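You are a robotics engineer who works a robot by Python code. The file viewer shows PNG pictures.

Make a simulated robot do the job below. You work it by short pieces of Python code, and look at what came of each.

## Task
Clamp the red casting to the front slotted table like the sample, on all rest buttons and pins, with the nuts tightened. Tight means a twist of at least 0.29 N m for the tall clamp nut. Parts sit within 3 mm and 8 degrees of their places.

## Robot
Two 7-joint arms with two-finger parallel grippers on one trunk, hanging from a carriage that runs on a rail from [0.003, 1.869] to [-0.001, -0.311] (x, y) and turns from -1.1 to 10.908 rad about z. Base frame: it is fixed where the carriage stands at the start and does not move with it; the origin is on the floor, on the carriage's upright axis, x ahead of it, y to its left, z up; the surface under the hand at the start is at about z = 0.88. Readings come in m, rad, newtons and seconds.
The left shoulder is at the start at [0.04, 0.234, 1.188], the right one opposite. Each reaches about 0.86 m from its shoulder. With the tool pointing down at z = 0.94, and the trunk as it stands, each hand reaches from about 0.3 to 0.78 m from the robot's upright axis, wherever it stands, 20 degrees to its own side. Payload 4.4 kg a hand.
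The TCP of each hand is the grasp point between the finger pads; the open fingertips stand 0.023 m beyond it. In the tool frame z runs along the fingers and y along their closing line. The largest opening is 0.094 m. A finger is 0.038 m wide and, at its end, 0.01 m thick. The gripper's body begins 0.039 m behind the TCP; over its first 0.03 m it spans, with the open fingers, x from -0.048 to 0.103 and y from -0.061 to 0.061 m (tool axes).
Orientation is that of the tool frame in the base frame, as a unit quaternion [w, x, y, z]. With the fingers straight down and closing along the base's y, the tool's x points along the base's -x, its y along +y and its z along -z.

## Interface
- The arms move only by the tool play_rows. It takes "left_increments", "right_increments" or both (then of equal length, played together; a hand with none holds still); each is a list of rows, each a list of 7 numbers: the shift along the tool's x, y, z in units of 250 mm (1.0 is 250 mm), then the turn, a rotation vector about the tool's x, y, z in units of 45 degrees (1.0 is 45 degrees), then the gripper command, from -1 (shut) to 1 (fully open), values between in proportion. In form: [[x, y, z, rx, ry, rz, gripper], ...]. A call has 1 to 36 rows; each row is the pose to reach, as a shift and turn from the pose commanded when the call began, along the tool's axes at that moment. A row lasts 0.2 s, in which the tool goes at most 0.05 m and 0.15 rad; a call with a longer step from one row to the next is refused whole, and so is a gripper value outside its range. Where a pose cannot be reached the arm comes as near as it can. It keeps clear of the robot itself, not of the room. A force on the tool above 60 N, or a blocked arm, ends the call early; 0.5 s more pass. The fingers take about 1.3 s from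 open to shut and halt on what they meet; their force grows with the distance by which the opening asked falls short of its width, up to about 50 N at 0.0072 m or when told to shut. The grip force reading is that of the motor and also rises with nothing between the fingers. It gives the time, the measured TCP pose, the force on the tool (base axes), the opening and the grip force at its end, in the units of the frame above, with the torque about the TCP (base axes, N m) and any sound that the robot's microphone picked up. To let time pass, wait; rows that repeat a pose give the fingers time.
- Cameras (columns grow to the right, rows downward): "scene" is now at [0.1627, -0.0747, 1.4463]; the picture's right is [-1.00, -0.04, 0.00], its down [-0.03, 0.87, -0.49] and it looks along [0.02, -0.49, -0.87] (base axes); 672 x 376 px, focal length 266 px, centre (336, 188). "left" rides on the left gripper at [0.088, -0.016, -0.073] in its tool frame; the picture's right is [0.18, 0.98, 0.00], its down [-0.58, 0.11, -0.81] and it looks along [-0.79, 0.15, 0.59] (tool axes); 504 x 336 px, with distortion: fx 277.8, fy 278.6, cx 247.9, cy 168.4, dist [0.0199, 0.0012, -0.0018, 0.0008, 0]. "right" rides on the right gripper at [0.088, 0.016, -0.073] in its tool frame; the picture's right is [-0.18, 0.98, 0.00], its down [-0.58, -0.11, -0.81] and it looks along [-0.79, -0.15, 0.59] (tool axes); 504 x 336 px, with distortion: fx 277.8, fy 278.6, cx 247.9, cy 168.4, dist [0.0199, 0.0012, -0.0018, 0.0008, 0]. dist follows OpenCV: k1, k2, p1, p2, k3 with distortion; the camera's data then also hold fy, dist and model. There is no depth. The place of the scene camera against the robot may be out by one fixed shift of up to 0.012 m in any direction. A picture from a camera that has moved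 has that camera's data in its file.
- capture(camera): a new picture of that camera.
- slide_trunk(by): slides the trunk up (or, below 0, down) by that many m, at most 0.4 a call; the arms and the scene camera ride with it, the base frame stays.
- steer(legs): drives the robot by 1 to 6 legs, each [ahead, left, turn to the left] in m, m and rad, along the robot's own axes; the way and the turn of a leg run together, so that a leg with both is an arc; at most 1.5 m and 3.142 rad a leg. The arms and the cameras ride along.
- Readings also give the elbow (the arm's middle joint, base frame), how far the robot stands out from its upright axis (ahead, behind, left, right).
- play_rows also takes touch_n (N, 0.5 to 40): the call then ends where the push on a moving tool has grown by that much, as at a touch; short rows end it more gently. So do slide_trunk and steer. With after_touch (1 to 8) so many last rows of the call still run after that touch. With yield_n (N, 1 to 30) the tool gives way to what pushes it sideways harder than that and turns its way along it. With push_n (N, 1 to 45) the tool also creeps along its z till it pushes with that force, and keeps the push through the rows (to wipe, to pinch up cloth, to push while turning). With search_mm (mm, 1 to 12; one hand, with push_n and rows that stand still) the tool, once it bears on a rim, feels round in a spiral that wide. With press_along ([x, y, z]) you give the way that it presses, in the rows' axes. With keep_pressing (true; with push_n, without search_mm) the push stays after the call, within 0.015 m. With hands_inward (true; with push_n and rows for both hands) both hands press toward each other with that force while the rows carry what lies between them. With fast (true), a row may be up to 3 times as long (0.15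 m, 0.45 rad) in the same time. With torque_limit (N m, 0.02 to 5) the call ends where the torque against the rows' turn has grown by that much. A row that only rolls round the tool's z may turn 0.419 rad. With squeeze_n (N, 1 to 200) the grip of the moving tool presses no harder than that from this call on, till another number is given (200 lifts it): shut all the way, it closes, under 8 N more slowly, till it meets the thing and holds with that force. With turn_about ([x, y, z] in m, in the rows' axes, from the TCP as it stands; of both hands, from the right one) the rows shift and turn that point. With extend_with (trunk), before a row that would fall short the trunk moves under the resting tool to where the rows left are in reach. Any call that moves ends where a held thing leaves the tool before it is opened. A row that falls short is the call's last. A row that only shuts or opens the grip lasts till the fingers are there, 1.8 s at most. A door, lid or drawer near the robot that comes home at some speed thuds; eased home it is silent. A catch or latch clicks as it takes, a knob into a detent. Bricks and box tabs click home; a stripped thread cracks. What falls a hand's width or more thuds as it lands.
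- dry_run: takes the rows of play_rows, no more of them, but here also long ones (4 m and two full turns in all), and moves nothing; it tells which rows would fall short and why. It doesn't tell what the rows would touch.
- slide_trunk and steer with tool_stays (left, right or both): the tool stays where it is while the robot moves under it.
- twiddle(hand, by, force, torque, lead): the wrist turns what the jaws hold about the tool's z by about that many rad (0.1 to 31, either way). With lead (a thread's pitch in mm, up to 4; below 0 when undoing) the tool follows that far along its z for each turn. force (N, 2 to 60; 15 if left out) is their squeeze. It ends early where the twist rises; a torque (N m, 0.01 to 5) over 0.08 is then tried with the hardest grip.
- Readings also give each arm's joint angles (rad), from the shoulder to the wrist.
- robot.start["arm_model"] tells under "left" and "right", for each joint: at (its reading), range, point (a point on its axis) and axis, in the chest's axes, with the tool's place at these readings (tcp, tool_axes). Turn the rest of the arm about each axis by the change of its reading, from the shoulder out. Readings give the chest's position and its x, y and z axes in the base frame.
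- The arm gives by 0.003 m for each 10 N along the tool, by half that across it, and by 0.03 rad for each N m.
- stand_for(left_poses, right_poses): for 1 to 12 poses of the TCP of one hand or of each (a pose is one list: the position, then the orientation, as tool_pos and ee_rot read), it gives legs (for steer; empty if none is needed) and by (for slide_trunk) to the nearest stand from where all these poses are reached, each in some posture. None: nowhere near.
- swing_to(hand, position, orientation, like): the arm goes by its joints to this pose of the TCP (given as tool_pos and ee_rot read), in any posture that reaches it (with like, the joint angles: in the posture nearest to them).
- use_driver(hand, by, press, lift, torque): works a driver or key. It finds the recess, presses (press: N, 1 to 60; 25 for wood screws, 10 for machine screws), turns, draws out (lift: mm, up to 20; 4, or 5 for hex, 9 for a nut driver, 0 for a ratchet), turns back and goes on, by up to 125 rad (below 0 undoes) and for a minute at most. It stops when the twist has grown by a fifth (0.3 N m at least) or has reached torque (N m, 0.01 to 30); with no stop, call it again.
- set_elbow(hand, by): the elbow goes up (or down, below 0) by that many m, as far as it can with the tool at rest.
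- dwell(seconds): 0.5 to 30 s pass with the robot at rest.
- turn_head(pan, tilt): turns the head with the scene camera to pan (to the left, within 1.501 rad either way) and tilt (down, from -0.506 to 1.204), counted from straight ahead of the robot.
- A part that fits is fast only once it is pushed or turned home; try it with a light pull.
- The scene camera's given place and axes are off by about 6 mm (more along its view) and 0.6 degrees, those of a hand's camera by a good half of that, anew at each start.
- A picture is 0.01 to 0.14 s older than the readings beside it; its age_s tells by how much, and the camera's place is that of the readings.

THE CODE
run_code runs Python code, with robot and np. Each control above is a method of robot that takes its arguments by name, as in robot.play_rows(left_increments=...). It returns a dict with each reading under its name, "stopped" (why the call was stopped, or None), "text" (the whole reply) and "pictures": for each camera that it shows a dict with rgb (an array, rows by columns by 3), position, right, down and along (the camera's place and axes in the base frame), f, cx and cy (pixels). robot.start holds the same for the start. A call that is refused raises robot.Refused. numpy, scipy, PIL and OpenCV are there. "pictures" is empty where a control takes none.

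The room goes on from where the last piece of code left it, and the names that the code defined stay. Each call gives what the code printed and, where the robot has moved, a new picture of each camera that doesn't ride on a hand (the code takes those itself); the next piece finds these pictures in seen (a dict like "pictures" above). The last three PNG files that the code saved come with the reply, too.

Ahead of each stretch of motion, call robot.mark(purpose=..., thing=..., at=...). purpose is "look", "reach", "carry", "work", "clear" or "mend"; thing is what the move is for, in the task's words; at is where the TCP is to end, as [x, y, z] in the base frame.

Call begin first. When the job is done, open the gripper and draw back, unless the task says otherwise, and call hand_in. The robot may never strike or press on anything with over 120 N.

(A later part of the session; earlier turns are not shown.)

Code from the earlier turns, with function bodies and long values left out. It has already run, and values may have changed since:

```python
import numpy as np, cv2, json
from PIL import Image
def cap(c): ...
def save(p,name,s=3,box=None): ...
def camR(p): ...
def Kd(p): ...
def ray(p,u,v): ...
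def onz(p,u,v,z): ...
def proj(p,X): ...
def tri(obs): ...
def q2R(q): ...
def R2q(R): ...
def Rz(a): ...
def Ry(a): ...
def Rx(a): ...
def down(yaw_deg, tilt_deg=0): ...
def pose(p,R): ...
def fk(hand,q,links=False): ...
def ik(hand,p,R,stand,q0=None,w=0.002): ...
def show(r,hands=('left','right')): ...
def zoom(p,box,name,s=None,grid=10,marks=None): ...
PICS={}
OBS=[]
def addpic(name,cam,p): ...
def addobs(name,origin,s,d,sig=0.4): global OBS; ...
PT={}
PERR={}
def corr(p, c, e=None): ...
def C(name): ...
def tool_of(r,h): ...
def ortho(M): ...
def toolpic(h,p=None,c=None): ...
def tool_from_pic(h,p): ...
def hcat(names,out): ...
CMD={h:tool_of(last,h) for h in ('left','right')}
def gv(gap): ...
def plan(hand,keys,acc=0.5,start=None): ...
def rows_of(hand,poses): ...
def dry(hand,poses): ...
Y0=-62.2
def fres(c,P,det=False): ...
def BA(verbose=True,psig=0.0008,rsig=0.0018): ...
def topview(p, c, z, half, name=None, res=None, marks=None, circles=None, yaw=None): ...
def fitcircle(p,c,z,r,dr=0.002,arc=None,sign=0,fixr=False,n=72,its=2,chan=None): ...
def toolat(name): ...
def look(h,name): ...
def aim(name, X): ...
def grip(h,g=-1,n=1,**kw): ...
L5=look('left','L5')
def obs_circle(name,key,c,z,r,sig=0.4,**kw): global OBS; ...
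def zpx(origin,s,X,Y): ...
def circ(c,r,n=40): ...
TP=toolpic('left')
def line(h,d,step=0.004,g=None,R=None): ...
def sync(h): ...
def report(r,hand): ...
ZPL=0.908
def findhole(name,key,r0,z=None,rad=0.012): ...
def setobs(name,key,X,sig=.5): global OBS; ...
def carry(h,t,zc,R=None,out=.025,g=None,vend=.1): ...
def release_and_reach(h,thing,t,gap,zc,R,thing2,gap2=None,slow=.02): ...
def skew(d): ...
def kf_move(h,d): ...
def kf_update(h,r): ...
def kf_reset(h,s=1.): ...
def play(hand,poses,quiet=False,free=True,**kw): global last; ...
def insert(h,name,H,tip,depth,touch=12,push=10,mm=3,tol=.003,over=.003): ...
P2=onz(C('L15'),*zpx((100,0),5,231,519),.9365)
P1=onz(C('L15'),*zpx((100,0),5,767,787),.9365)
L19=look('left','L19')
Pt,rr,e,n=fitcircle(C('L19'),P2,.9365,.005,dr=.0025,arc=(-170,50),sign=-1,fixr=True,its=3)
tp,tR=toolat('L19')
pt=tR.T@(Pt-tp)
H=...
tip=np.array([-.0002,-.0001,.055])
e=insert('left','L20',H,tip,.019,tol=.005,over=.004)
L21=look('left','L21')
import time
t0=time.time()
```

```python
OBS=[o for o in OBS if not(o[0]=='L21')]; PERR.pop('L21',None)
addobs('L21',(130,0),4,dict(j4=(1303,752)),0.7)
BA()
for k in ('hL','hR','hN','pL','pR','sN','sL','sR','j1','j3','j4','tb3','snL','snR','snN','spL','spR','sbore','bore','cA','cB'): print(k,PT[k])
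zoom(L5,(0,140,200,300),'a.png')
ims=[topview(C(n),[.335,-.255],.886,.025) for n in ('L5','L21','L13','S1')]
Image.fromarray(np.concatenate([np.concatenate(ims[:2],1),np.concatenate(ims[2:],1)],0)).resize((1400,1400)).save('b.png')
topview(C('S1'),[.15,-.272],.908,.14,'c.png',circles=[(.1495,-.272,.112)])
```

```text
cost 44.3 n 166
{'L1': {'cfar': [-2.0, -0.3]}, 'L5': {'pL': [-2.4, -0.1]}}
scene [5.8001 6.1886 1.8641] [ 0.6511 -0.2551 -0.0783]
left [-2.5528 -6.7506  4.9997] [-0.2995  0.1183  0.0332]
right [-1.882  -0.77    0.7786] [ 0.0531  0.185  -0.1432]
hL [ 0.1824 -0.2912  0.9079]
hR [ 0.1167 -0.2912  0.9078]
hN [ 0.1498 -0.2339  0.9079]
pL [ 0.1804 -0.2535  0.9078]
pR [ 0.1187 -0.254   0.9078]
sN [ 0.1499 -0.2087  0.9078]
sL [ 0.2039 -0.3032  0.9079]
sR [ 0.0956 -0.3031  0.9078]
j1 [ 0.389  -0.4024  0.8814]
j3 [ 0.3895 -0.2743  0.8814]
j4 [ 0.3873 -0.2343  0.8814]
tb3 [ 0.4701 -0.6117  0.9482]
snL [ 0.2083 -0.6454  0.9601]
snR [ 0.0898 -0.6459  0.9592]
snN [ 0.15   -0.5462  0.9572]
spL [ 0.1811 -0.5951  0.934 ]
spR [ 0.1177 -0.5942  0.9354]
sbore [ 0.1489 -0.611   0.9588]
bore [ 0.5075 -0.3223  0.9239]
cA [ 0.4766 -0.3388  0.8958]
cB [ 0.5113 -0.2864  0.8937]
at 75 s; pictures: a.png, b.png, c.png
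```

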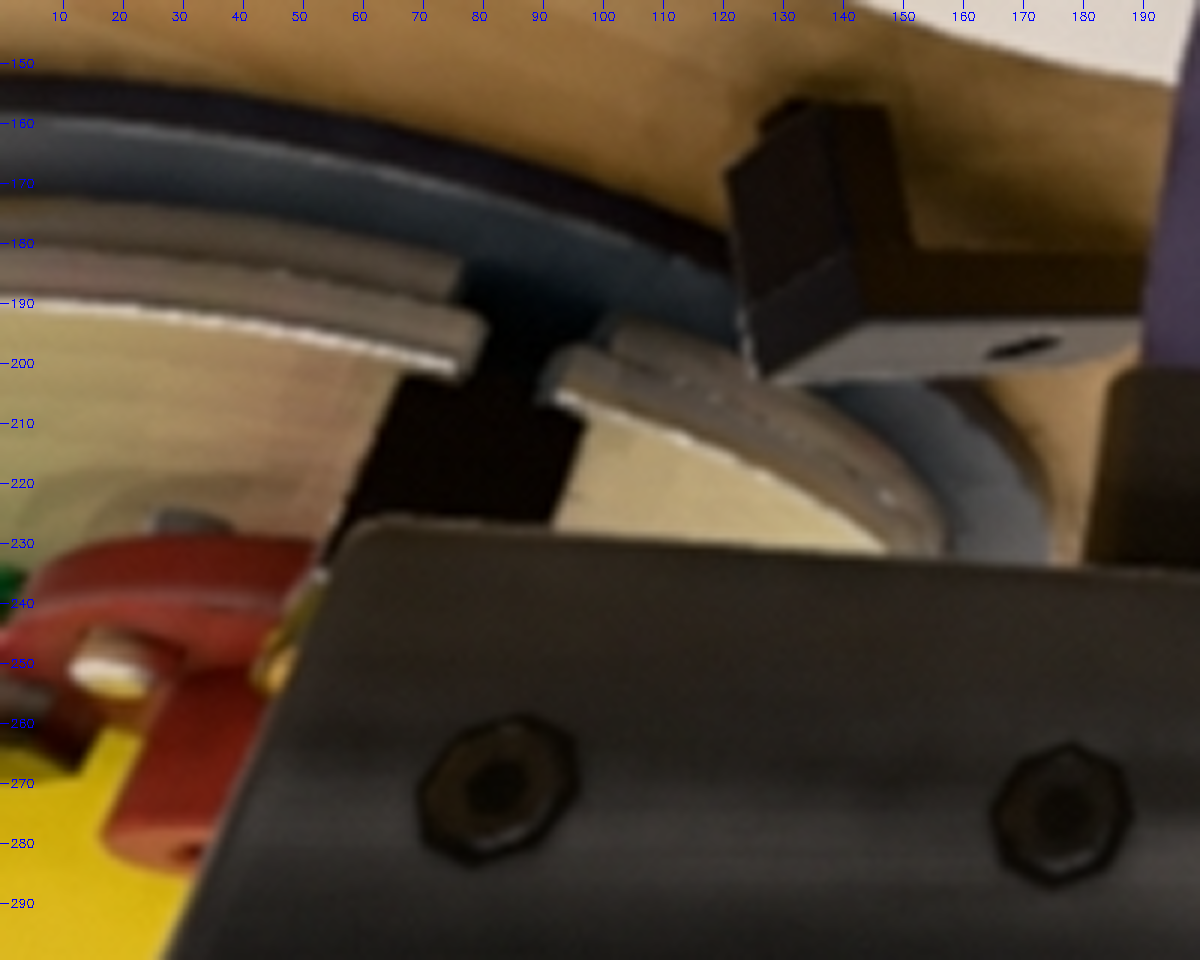

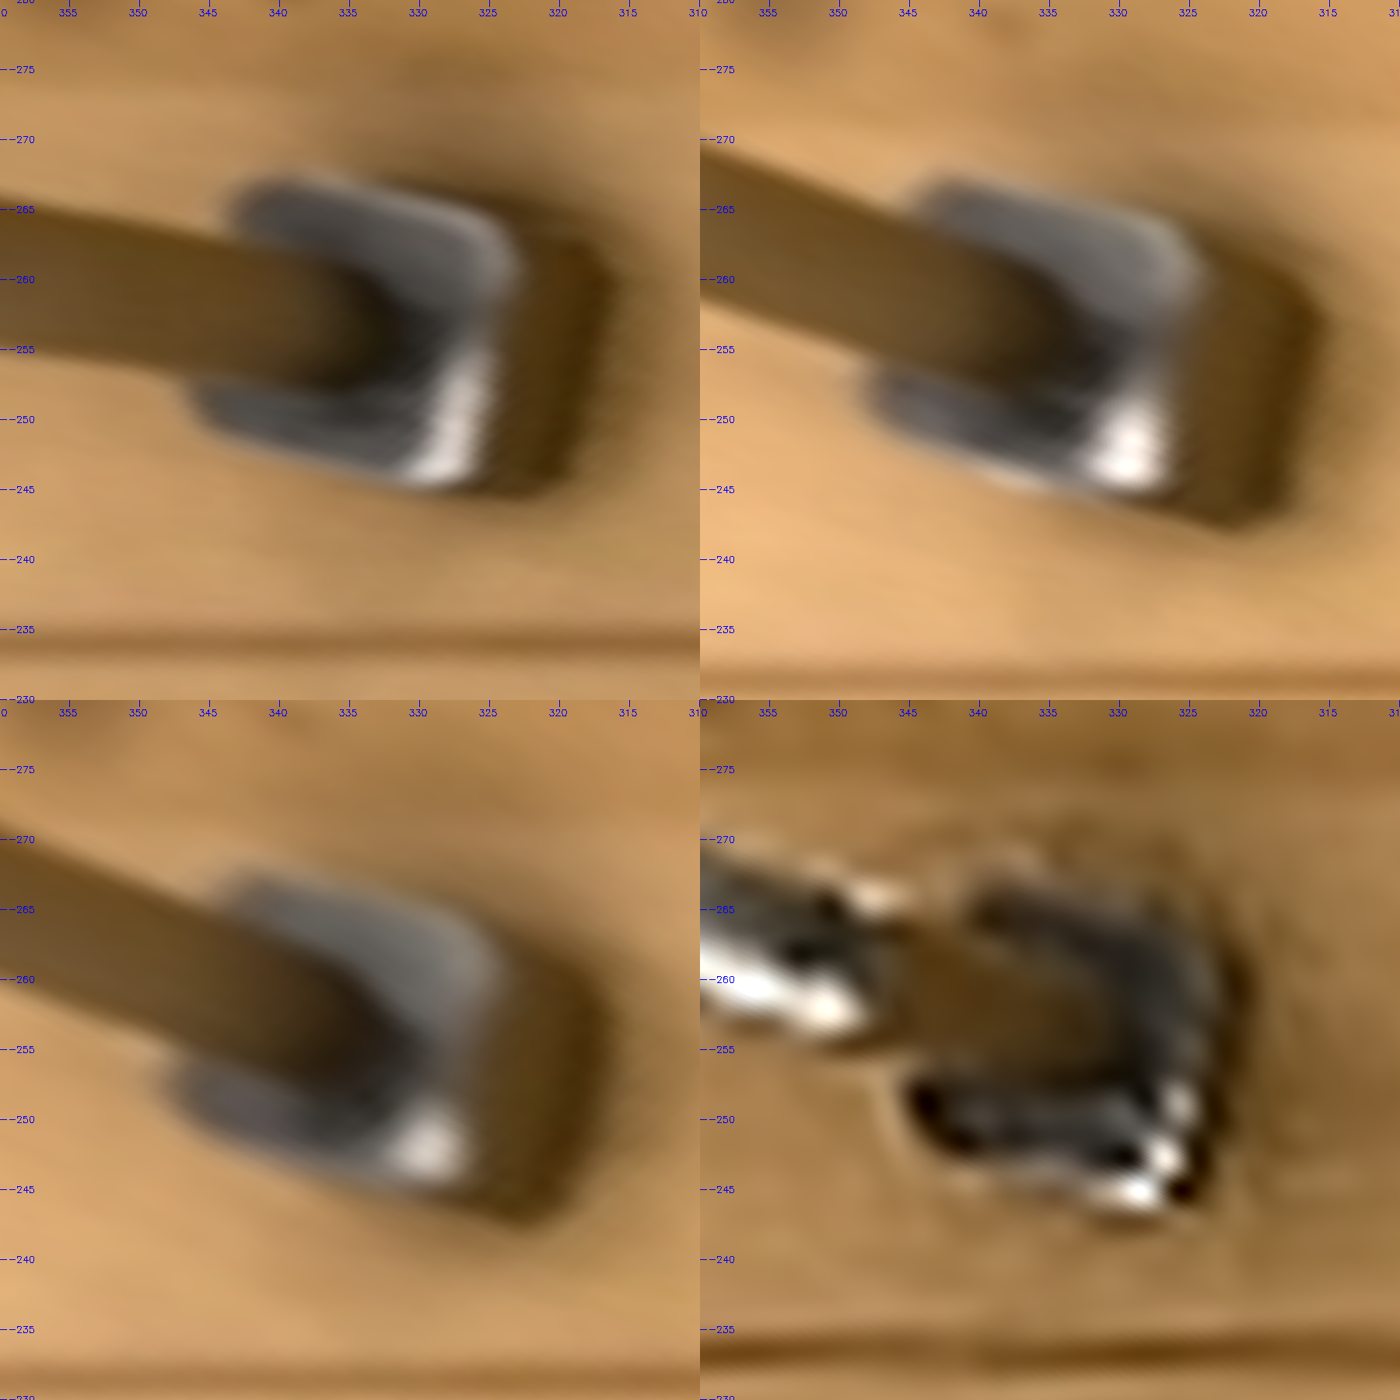

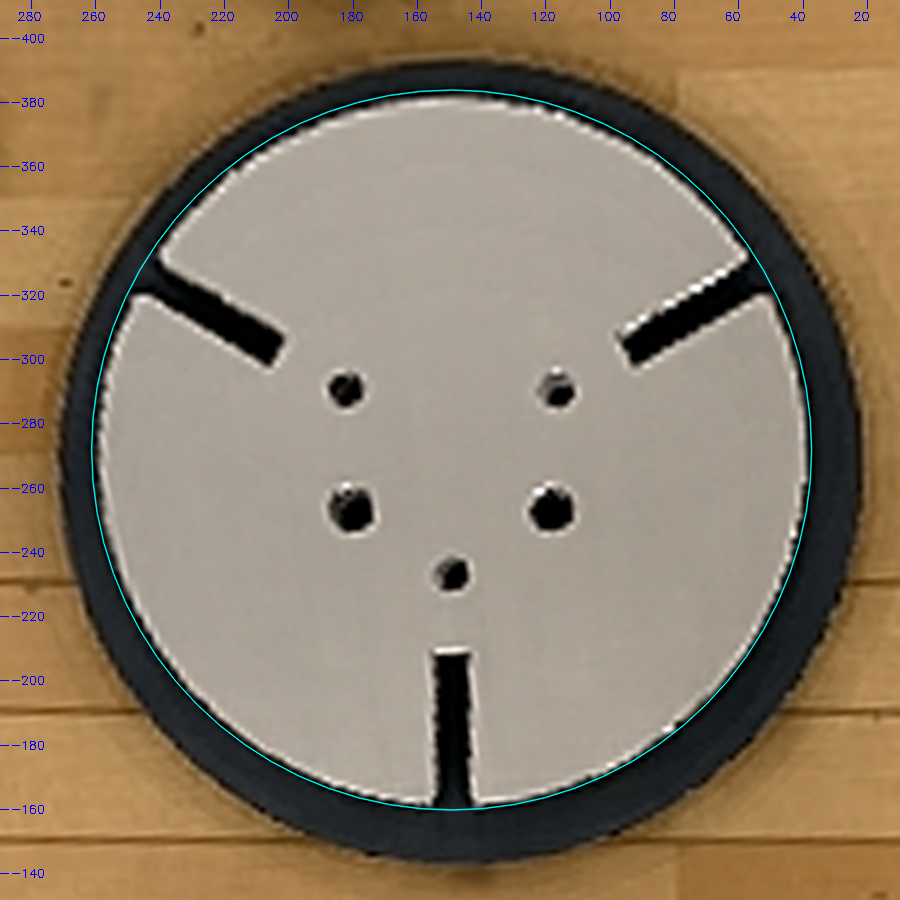

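```python
def onplane(p,u,v,n,X0):
    r=ray(p,u,v); o=np.array(p['position']); n=np.array(n,float); return o+r*((np.array(X0)-o)@n)/(r@n)
c=C('L5')
# the plate's top edge fixes the depth of the mouth
A=onz(c,*zpx((0,140),6,456,372),ZPL); B=onz(c,*zpx((0,140),6,553,394),ZPL); print(A,B)
X0=(A+B)/2
for n,(X,Y) in dict(upL=(486,322),upR=(573,345),cavLtop=(452,305),cavLbot=(466,262),cavRbot=(618,315),cavRtop=(603,355)).items():
    print(n,onplane(c,*zpx((0,140),6,X,Y),[0,1,0],X0))
print('ring top',onplane(c,*zpx((0,140),6,555,215),[0,1,0],X0+[0,.02,0]),'bottom',onplane(c,*zpx((0,140),6,578,170),[0,1,0],X0+[0,.02,0]))
ims=[topview(C(n),[.331,-.174],.887,.025) for n in ('L13','S0')]+[topview(C(n),[.470,-.612],.887,.025) for n in ('R0','L15')]
Image.fromarray(np.concatenate([np.concatenate(ims[:2],1),np.concatenate(ims[2:],1)],0)).resize((1400,1400)).save('b.png')
```

```text
[ 0.1419 -0.5042  0.908 ] [ 0.1556 -0.5027  0.908 ]
upL [ 0.1431 -0.5035  0.8989]
upR [ 0.156  -0.5035  0.8985]
cavLtop [ 0.1378 -0.5035  0.8977]
cavLbot [ 0.1373 -0.5035  0.8898]
cavRbot [ 0.1608 -0.5035  0.891 ]
cavRtop [ 0.1607 -0.5035  0.8987]
ring top [ 0.1451 -0.4835  0.8882] bottom [ 0.1457 -0.4835  0.8791]
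at 75 s; pictures: b.png
```

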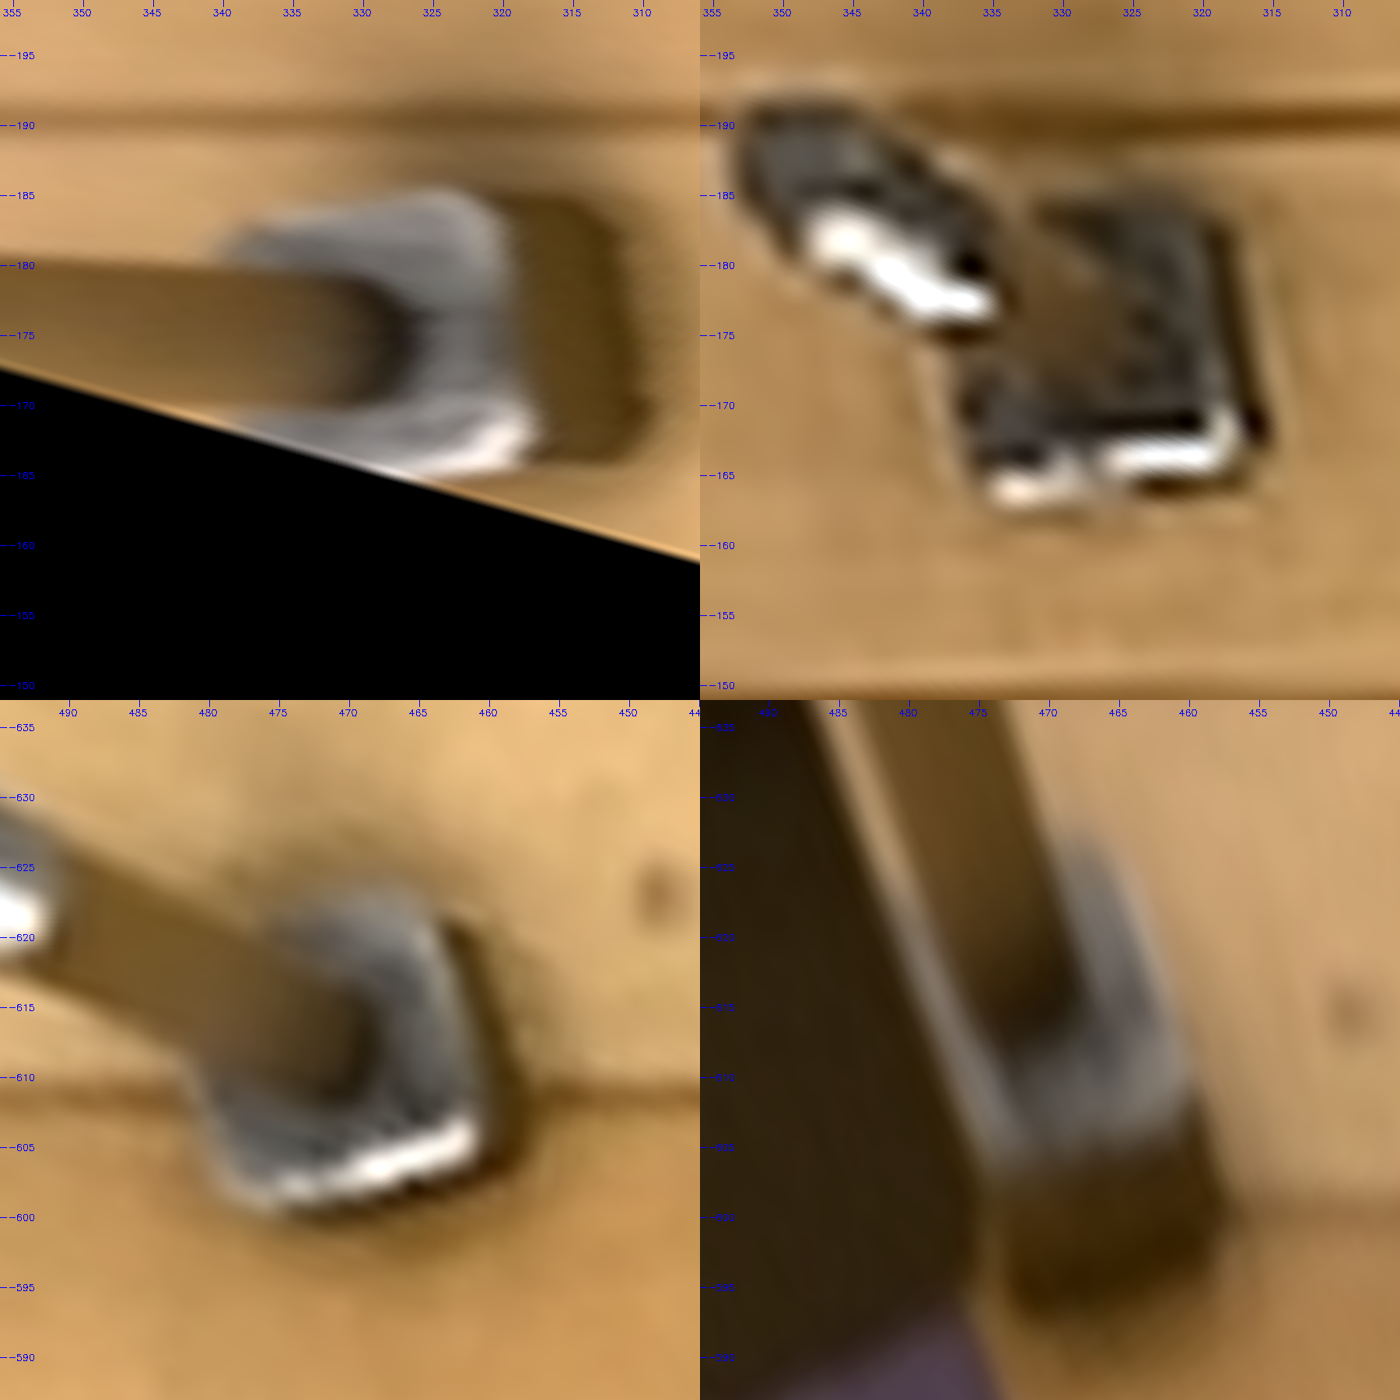

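```python
PC=np.array([.1496,-.272,ZPL])
r=release_and_reach('left','pin',[.335,-.2562,.935],.026,1.0,down(-14),'T-bolt',gap2=.028,slow=.035)
L22=look('left','L22'); print(toolat('L22')[0])
zoom(L22,(130,0,400,230),'a.png')
topview(C('L22'),[.335,-.256],.887,.025,'b.png',marks=[toolat('L22')[0]])
```

```text
left t 80.4 stop: None | pos [ 0.3357 -0.256   0.9349] meas-cmd mm [ 0.7  0.2 -0.1] rot mrad [-0.7 -6.   3.8] | F [0.1, 0.0, -0.5] T [-0.01, 0.03, 0.0] gap 0.028 grip 0.0 j7 2.225
[ 0.3354 -0.2549  0.9343]
at 80 s; pictures: scene, a.png, b.png
```

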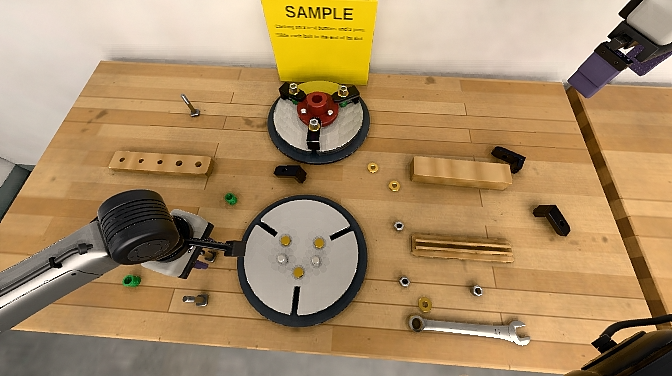

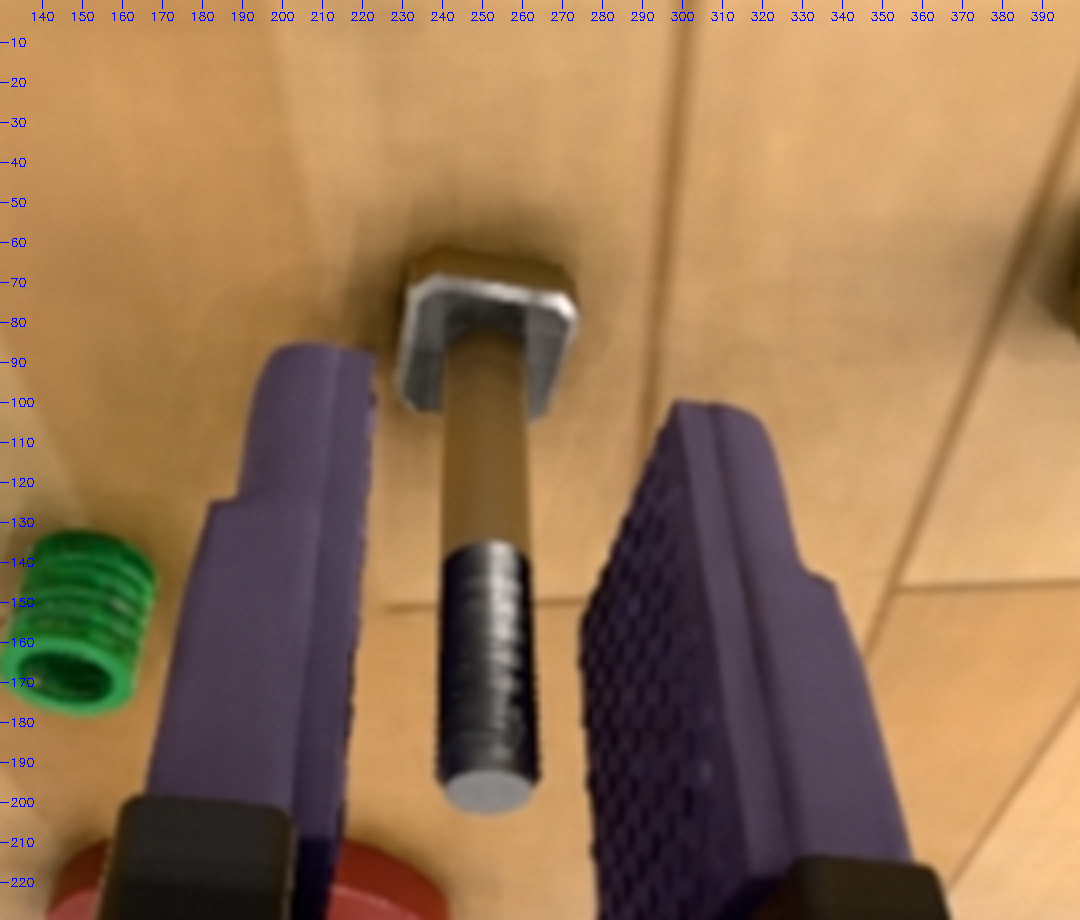

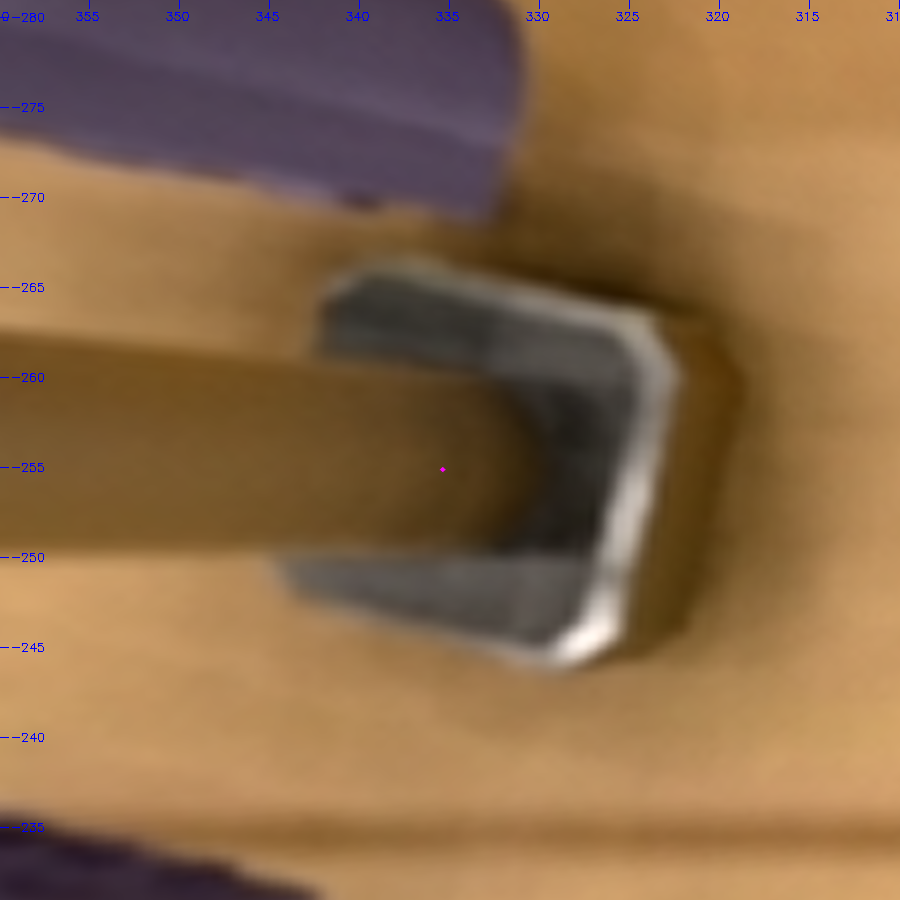

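```python
def rad(a,r,z): return np.array([PC[0]+r*np.cos(np.radians(a)),PC[1]+r*np.sin(np.radians(a)),z])
r=grip('left',free=False); assert 0.006<r['left_finger_gap']<0.012
robot.mark(purpose='carry',thing='T-bolt',at=[float(x) for x in rad(-30,.068,.9445)])
p0=CMD['left'][0]; t=rad(-30,.126,.950)
r=play('left',plan('left',[dict(p=[p0[0],p0[1],.968],v=.1,r=.025),dict(p=[t[0],t[1],.968],R=down(-30.5),v=.15,r=.015),dict(p=t,v=.06)]))
L23=look('left','L23'); print(toolat('L23')[0])
zoom(L23,(130,0,400,230),'a.png')
topview(C('L23'),rad(-30,.105,0),ZPL,.05,'b.png',marks=[toolat('L23')[0]]+[rad(-30,x,0) for x in (.063,.08,.095,.11)])
```

```text
left t 81.6 stop: None | pos [ 0.3359 -0.256   0.9353] meas-cmd mm [0.8 0.1 0.3] rot mrad [-0.7 -5.3  3.5] | F [-0.2, 0.0, 0.2] T [0.0, 0.0, -0.01] gap 0.0093 grip 50.3 j7 2.225
  + left_mean force [-0.19, 0.0, -0.09]
left t 83.6 stop: None | pos [ 0.2595 -0.3345  0.9489] meas-cmd mm [ 0.8  0.5 -1.1] rot mrad [ 1.9 -0.5  2.1] | F [0.2, 0.7, -0.4] T [-0.01, 0.02, -0.01] gap 0.0093 grip 50.3 j7 2.019
[ 0.2587 -0.3339  0.9492]
at 84 s; pictures: scene, a.png, b.png
```

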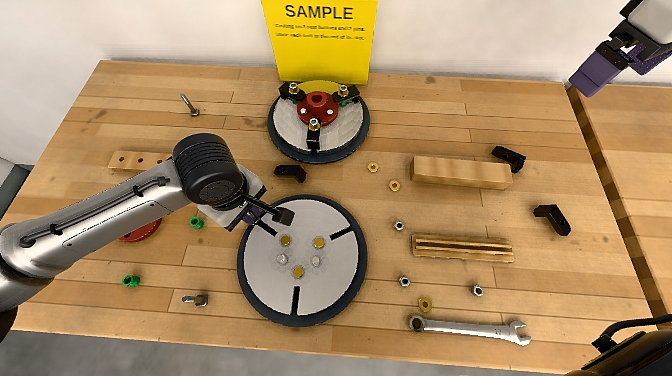

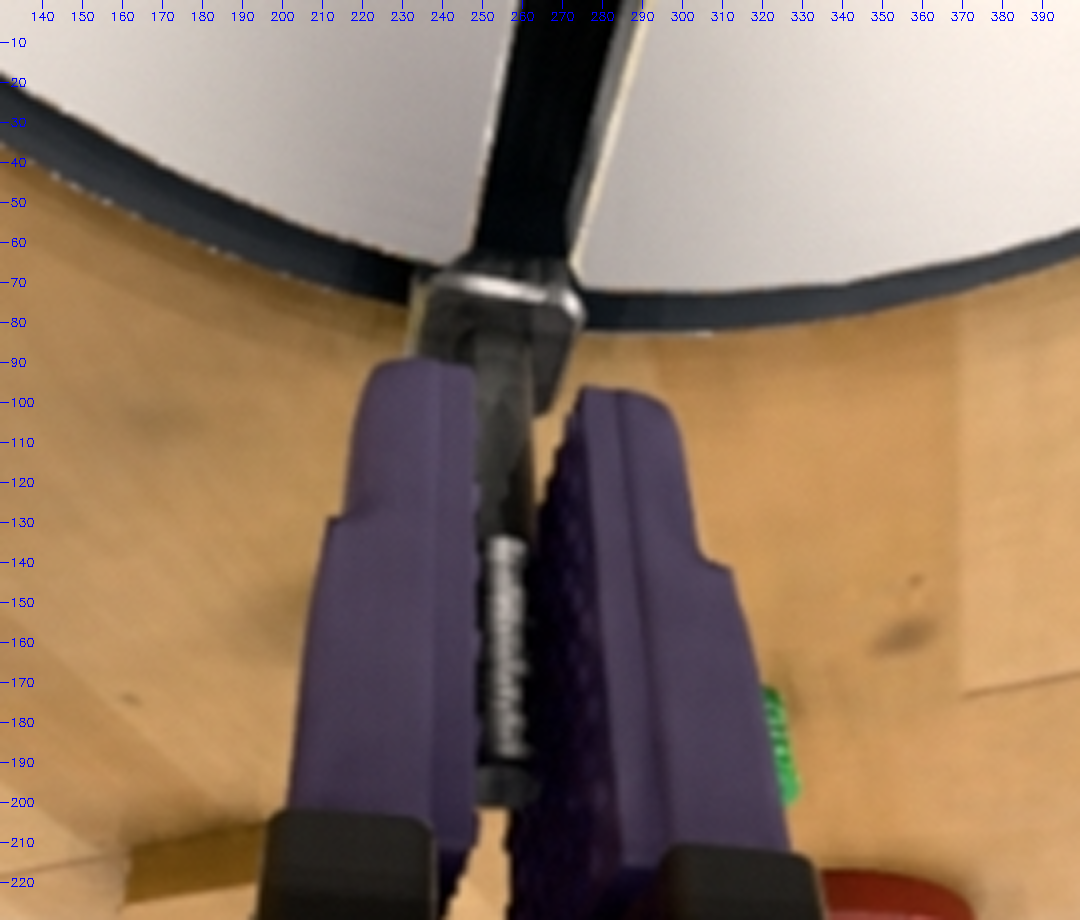

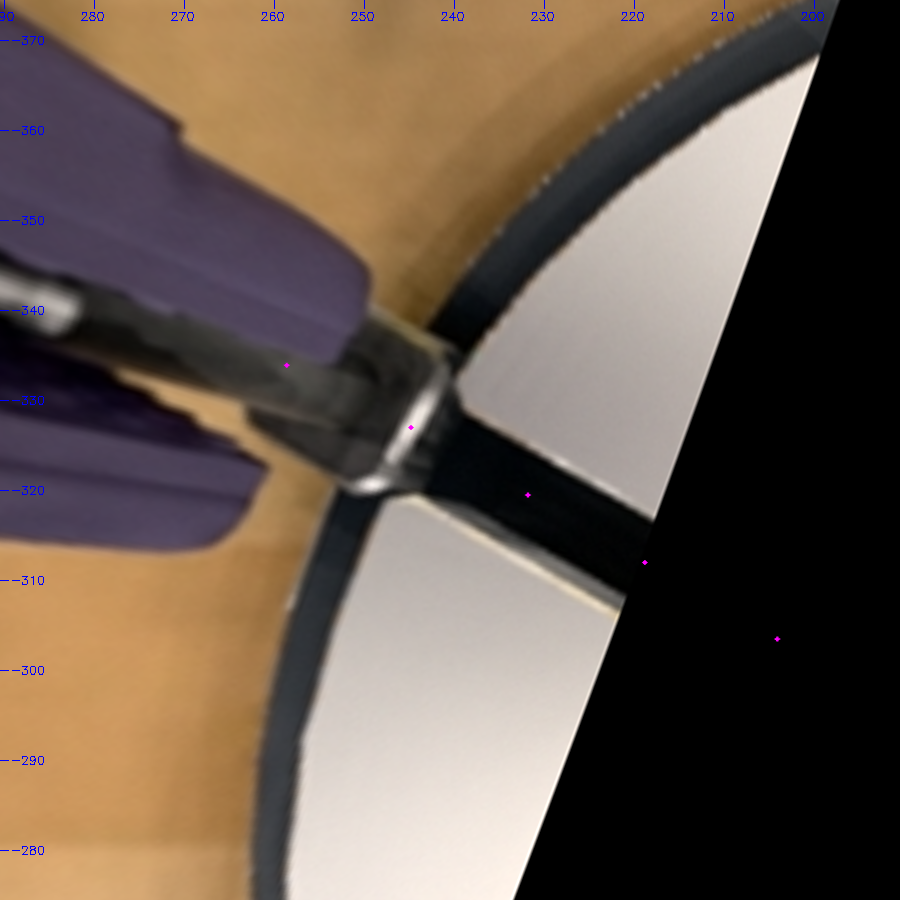

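```python
def alignedview(name,a,r0,r1,z,half=.02,res=.0001):
    # plane z seen with the slot direction a upright (outward = up), lateral (+ = counter-clockwise) to the right
    p=C(name); e=np.array([np.cos(np.radians(a)),np.sin(np.radians(a))]); n=np.array([-e[1],e[0]])
    ls=np.arange(-half,half+res/2,res); rs=np.arange(r1,r0,-res)
    X=PC[:2]+rs[:,None,None]*e+ls[None,:,None]*n
    uv=proj(p,np.c_[X.reshape(-1,2),np.full(X.size//2,z)]).reshape(len(rs),len(ls),2).astype(np.float32)
    im=cv2.remap(p['rgb'],uv[...,0],uv[...,1],cv2.INTER_CUBIC).copy()
    for l in range(-15,16,5):
        x=int(round((l*1e-3+half)/res)); im[::8,x]=(255,0,255); cv2.putText(im,str(l),(x-8,12),0,.4,(0,0,255),1)
    for rr in np.arange(np.ceil(r0*100)/100,r1,.01):
        y=int(round((r1-rr)/res)); im[y,::8]=(255,0,255); cv2.putText(im,str(round(rr*1e3)),(2,y-2),0,.4,(0,0,255),1)
    return im
def slotview(name,a,zhead,r0=.075,r1=.145):
    tp,tR=toolat(name); e=np.array([np.cos(np.radians(a)),np.sin(np.radians(a))]); n=np.array([-e[1],e[0]])
    print('tool r,l',(tp[:2]-PC[:2])@e,(tp[:2]-PC[:2])@n,'z',tp[2],'head top z',tp[2]-zhead)
    im=np.concatenate([alignedview(name,a,r0,r1,ZPL-.0007),alignedview(name,a,r0,r1,tp[2]-zhead)],1)
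    Image.fromarray(im).resize((im.shape[1]*3//2,im.shape[0]*3//2),Image.BICUBIC).save('b.png')
slotview('L23',-30,.0478)
```

```text
tool r,l 0.1254159438112414 0.000911431606257631 z 0.9491556919469795 head top z 0.9013556919469795
at 84 s; pictures: b.png
```

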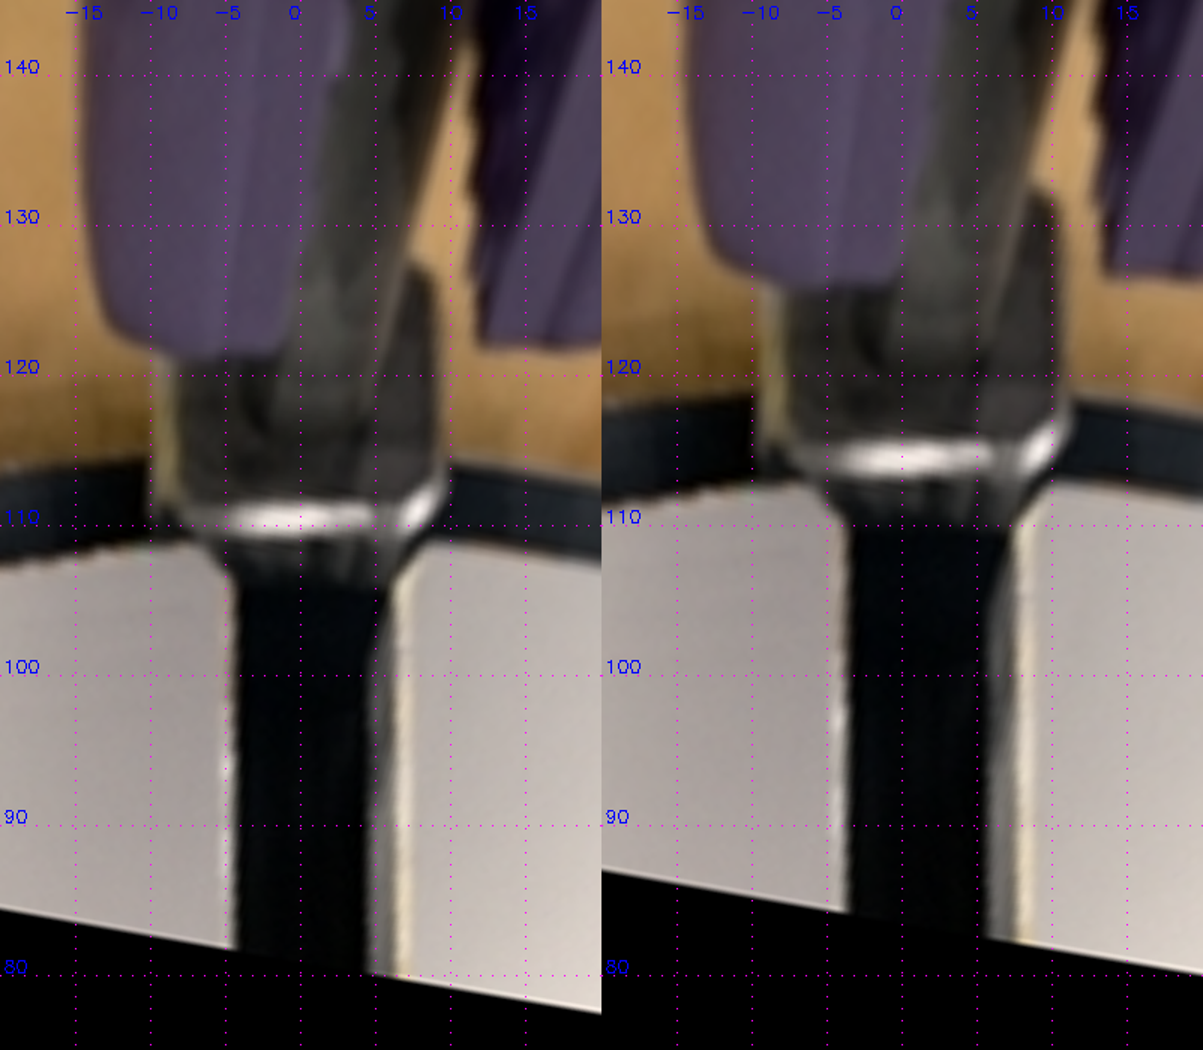

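```python
def er(a): return np.array([np.cos(np.radians(a)),np.sin(np.radians(a)),0.])
def en(a): return er(a+90)
r=play('left',line('left',[0,0,-.009],step=.002),touch_n=3,free=False)
print('z',tool_of(r,'left')[0][2],tool_from_pic('left',cap('left'))[0][2])
```

```text
left t 85.0 stop: stopped in row 5 (left hand): the force on the tool changed by as much as was asked; the commanded pose now lies on the row's line, as far along as the tool got | pos [ 0.2585 -0.3339  0.9449] meas-cmd mm [-0.3  1.   0. ] rot mrad [2.2 1.5 1.9] | F [-0.3, -0.1, 0.9] T [0.02, 0.04, 0.02] gap 0.0093 grip 50.2 j7 2.018
z 0.9449 0.9441583804788233
at 85 s; pictures: scene
```

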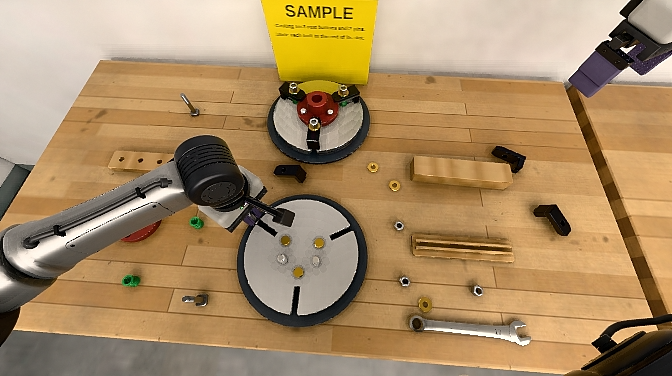

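```python
robot.mark(purpose='work',thing='T-bolt',at=[float(x) for x in rad(-30,.068,.945)])
def slide(h,a,dist,up=.0006,touch=4):
    p0=CMD[h][0]
    r=play(h,plan(h,[dict(p=p0-er(a)*.002+[0,0,up],v=.02,r=0),dict(p=p0-er(a)*(dist-.008)+[0,0,up],v=.025,r=0),dict(p=p0-er(a)*dist+[0,0,up],v=.01)]),touch_n=touch,free=False)
    p=tool_of(r,h)[0]; print('r,l',(p-PC)@er(a),(p-PC)@en(a)); return r
r=slide('left',-30,.061)
L24=look('left','L24'); zoom(L24,(130,0,400,230),'a.png'); slotview('L24',-30,.0478,.03,.1)
```

```text
left t 86.2 stop: stopped in row 3 (left hand): the force on the tool changed by as much as was asked; the commanded pose now lies on the row's line, as far along as the tool got | pos [ 0.2541 -0.3324  0.9458] meas-cmd mm [-0.1 -0.1  0.3] rot mrad [ 3.6 -1.   1.9] | F [1.7, -0.1, -1.6] T [-0.03, -0.03, 0.02] gap 0.0093 grip 49.7 j7 2.037
r,l 0.12069965469547381 -5.7934388580046386e-05
tool r,l 0.11972536022532076 0.0026867482033797146 z 0.945789616184637 head top z 0.897989616184637
Traceback (most recent call last):
  File "code39", line 8, in <module>
    L24=look('left','L24'); zoom(L24,(130,0,400,230),'a.png'); slotview('L24',-30,.0478,.03,.1)
                                                               ~~~~~~~~^^^^^^^^^^^^^^^^^^^^^^^^
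  File "code37", line 17, in slotview
    im=np.concatenate([alignedview(name,a,r0,r1,ZPL-.0007),alignedview(name,a,r0,r1,tp[2]-zhead)],1)
                       ~~~~~~~~~~~^^^^^^^^^^^^^^^^^^^^^^^^
  File "code37", line 12, in alignedview
    y=int(round((r1-rr)/res)); im[y,::8]=(255,0,255); cv2.putText(im,str(round(rr*1e3)),(2,y-2),0,.4,(0,0,255),1)
                               ~~^^^^^^^
IndexError: index 700 is out of bounds for axis 0 with size 700
at 86 s; pictures: scene, a.png
```

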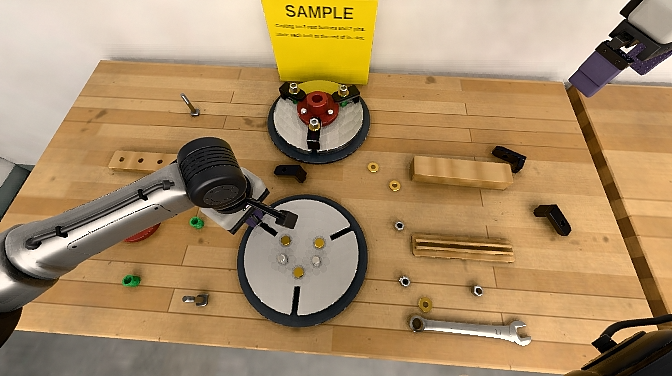

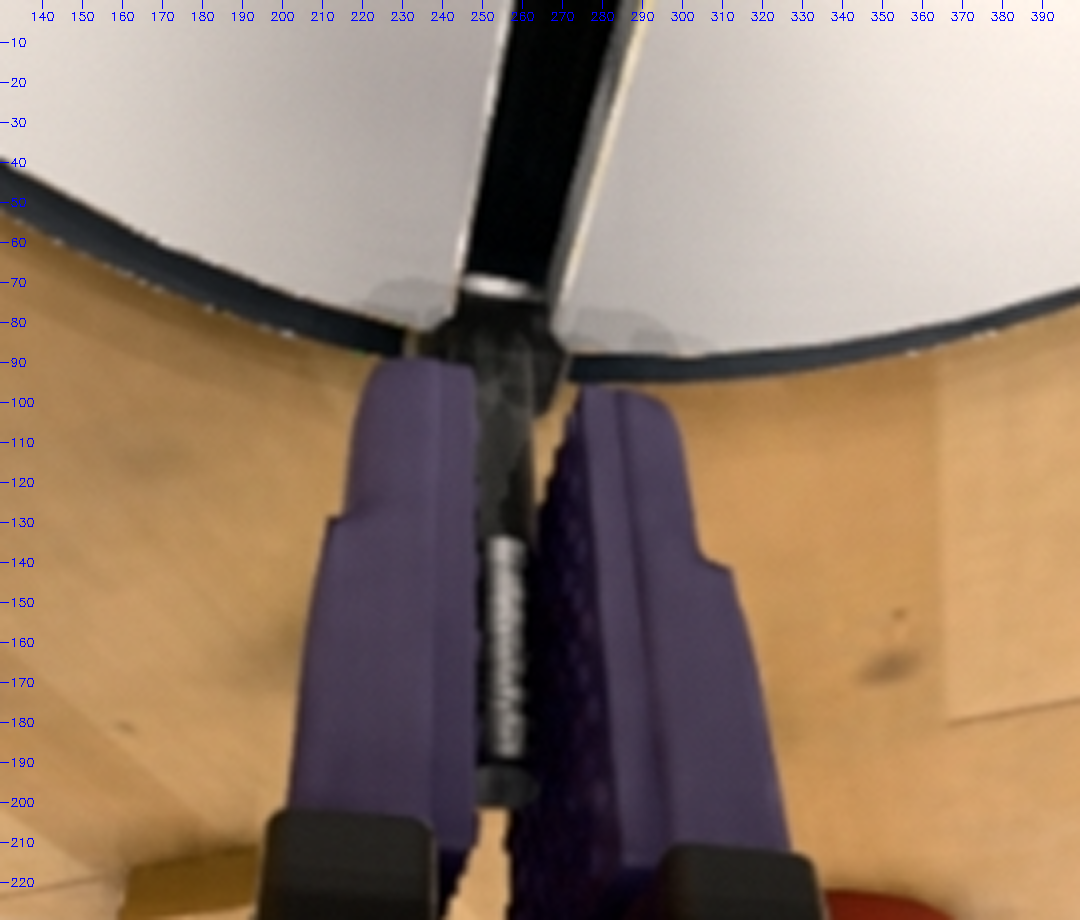

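```python
def alignedview(name,a,r0,r1,z,half=.02,res=.0001):
    p=C(name); e=np.array([np.cos(np.radians(a)),np.sin(np.radians(a))]); n=np.array([-e[1],e[0]])
    ls=np.arange(-half,half+res/2,res); rs=np.arange(r1,r0,-res)
    X=PC[:2]+rs[:,None,None]*e+ls[None,:,None]*n
    uv=proj(p,np.c_[X.reshape(-1,2),np.full(X.size//2,z)]).reshape(len(rs),len(ls),2).astype(np.float32)
    im=cv2.remap(p['rgb'],uv[...,0],uv[...,1],cv2.INTER_CUBIC).copy()
    for l in range(-15,16,5):
        x=int(round((l*1e-3+half)/res)); im[::8,x]=(255,0,255); cv2.putText(im,str(l),(x-8,12),0,.4,(0,0,255),1)
    for rr in np.arange(np.ceil(r0*100)/100,r1,.01):
        y=min(len(rs)-1,int(round((r1-rr)/res))); im[y,::8]=(255,0,255); cv2.putText(im,str(round(rr*1e3)),(2,y-2),0,.4,(0,0,255),1)
    return im
p0=CMD['left'][0]; a=-30; dz=np.array([0,0,-.0012])
r=play('left',plan('left',[dict(p=p0+dz,v=.006,r=0),dict(p=p0-er(a)*.047+dz,v=.025,r=0),dict(p=p0-er(a)*.056+dz,v=.01)]),touch_n=5,free=False)
p=tool_of(r,'left')[0]; print('r,l',(p-PC)@er(a),(p-PC)@en(a))
L24=look('left','L24'); zoom(L24,(130,0,400,230),'a.png'); slotview('L24',-30,.0478,.03,.1)
```

```text
left t 89.9 stop: stopped in row 16 (left hand): the force on the tool changed by as much as was asked; the commanded pose now lies on the row's line, as far along as the tool got | pos [ 0.2086 -0.3065  0.9445] meas-cmd mm [-0.2 -0.4  0.2] rot mrad [ 0.1 -6.2  1.9] | F [2.6, -1.7, 0.5] T [-0.12, -0.14, 0.06] gap 0.0093 grip 49.6 j7 2.194
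r,l 0.06834549882328186 -0.00037787643056310467
tool r,l 0.06801512878594354 -0.0001847239503090365 z 0.9446314080574111 head top z 0.8968314080574111
at 90 s; pictures: scene, a.png, b.png
```

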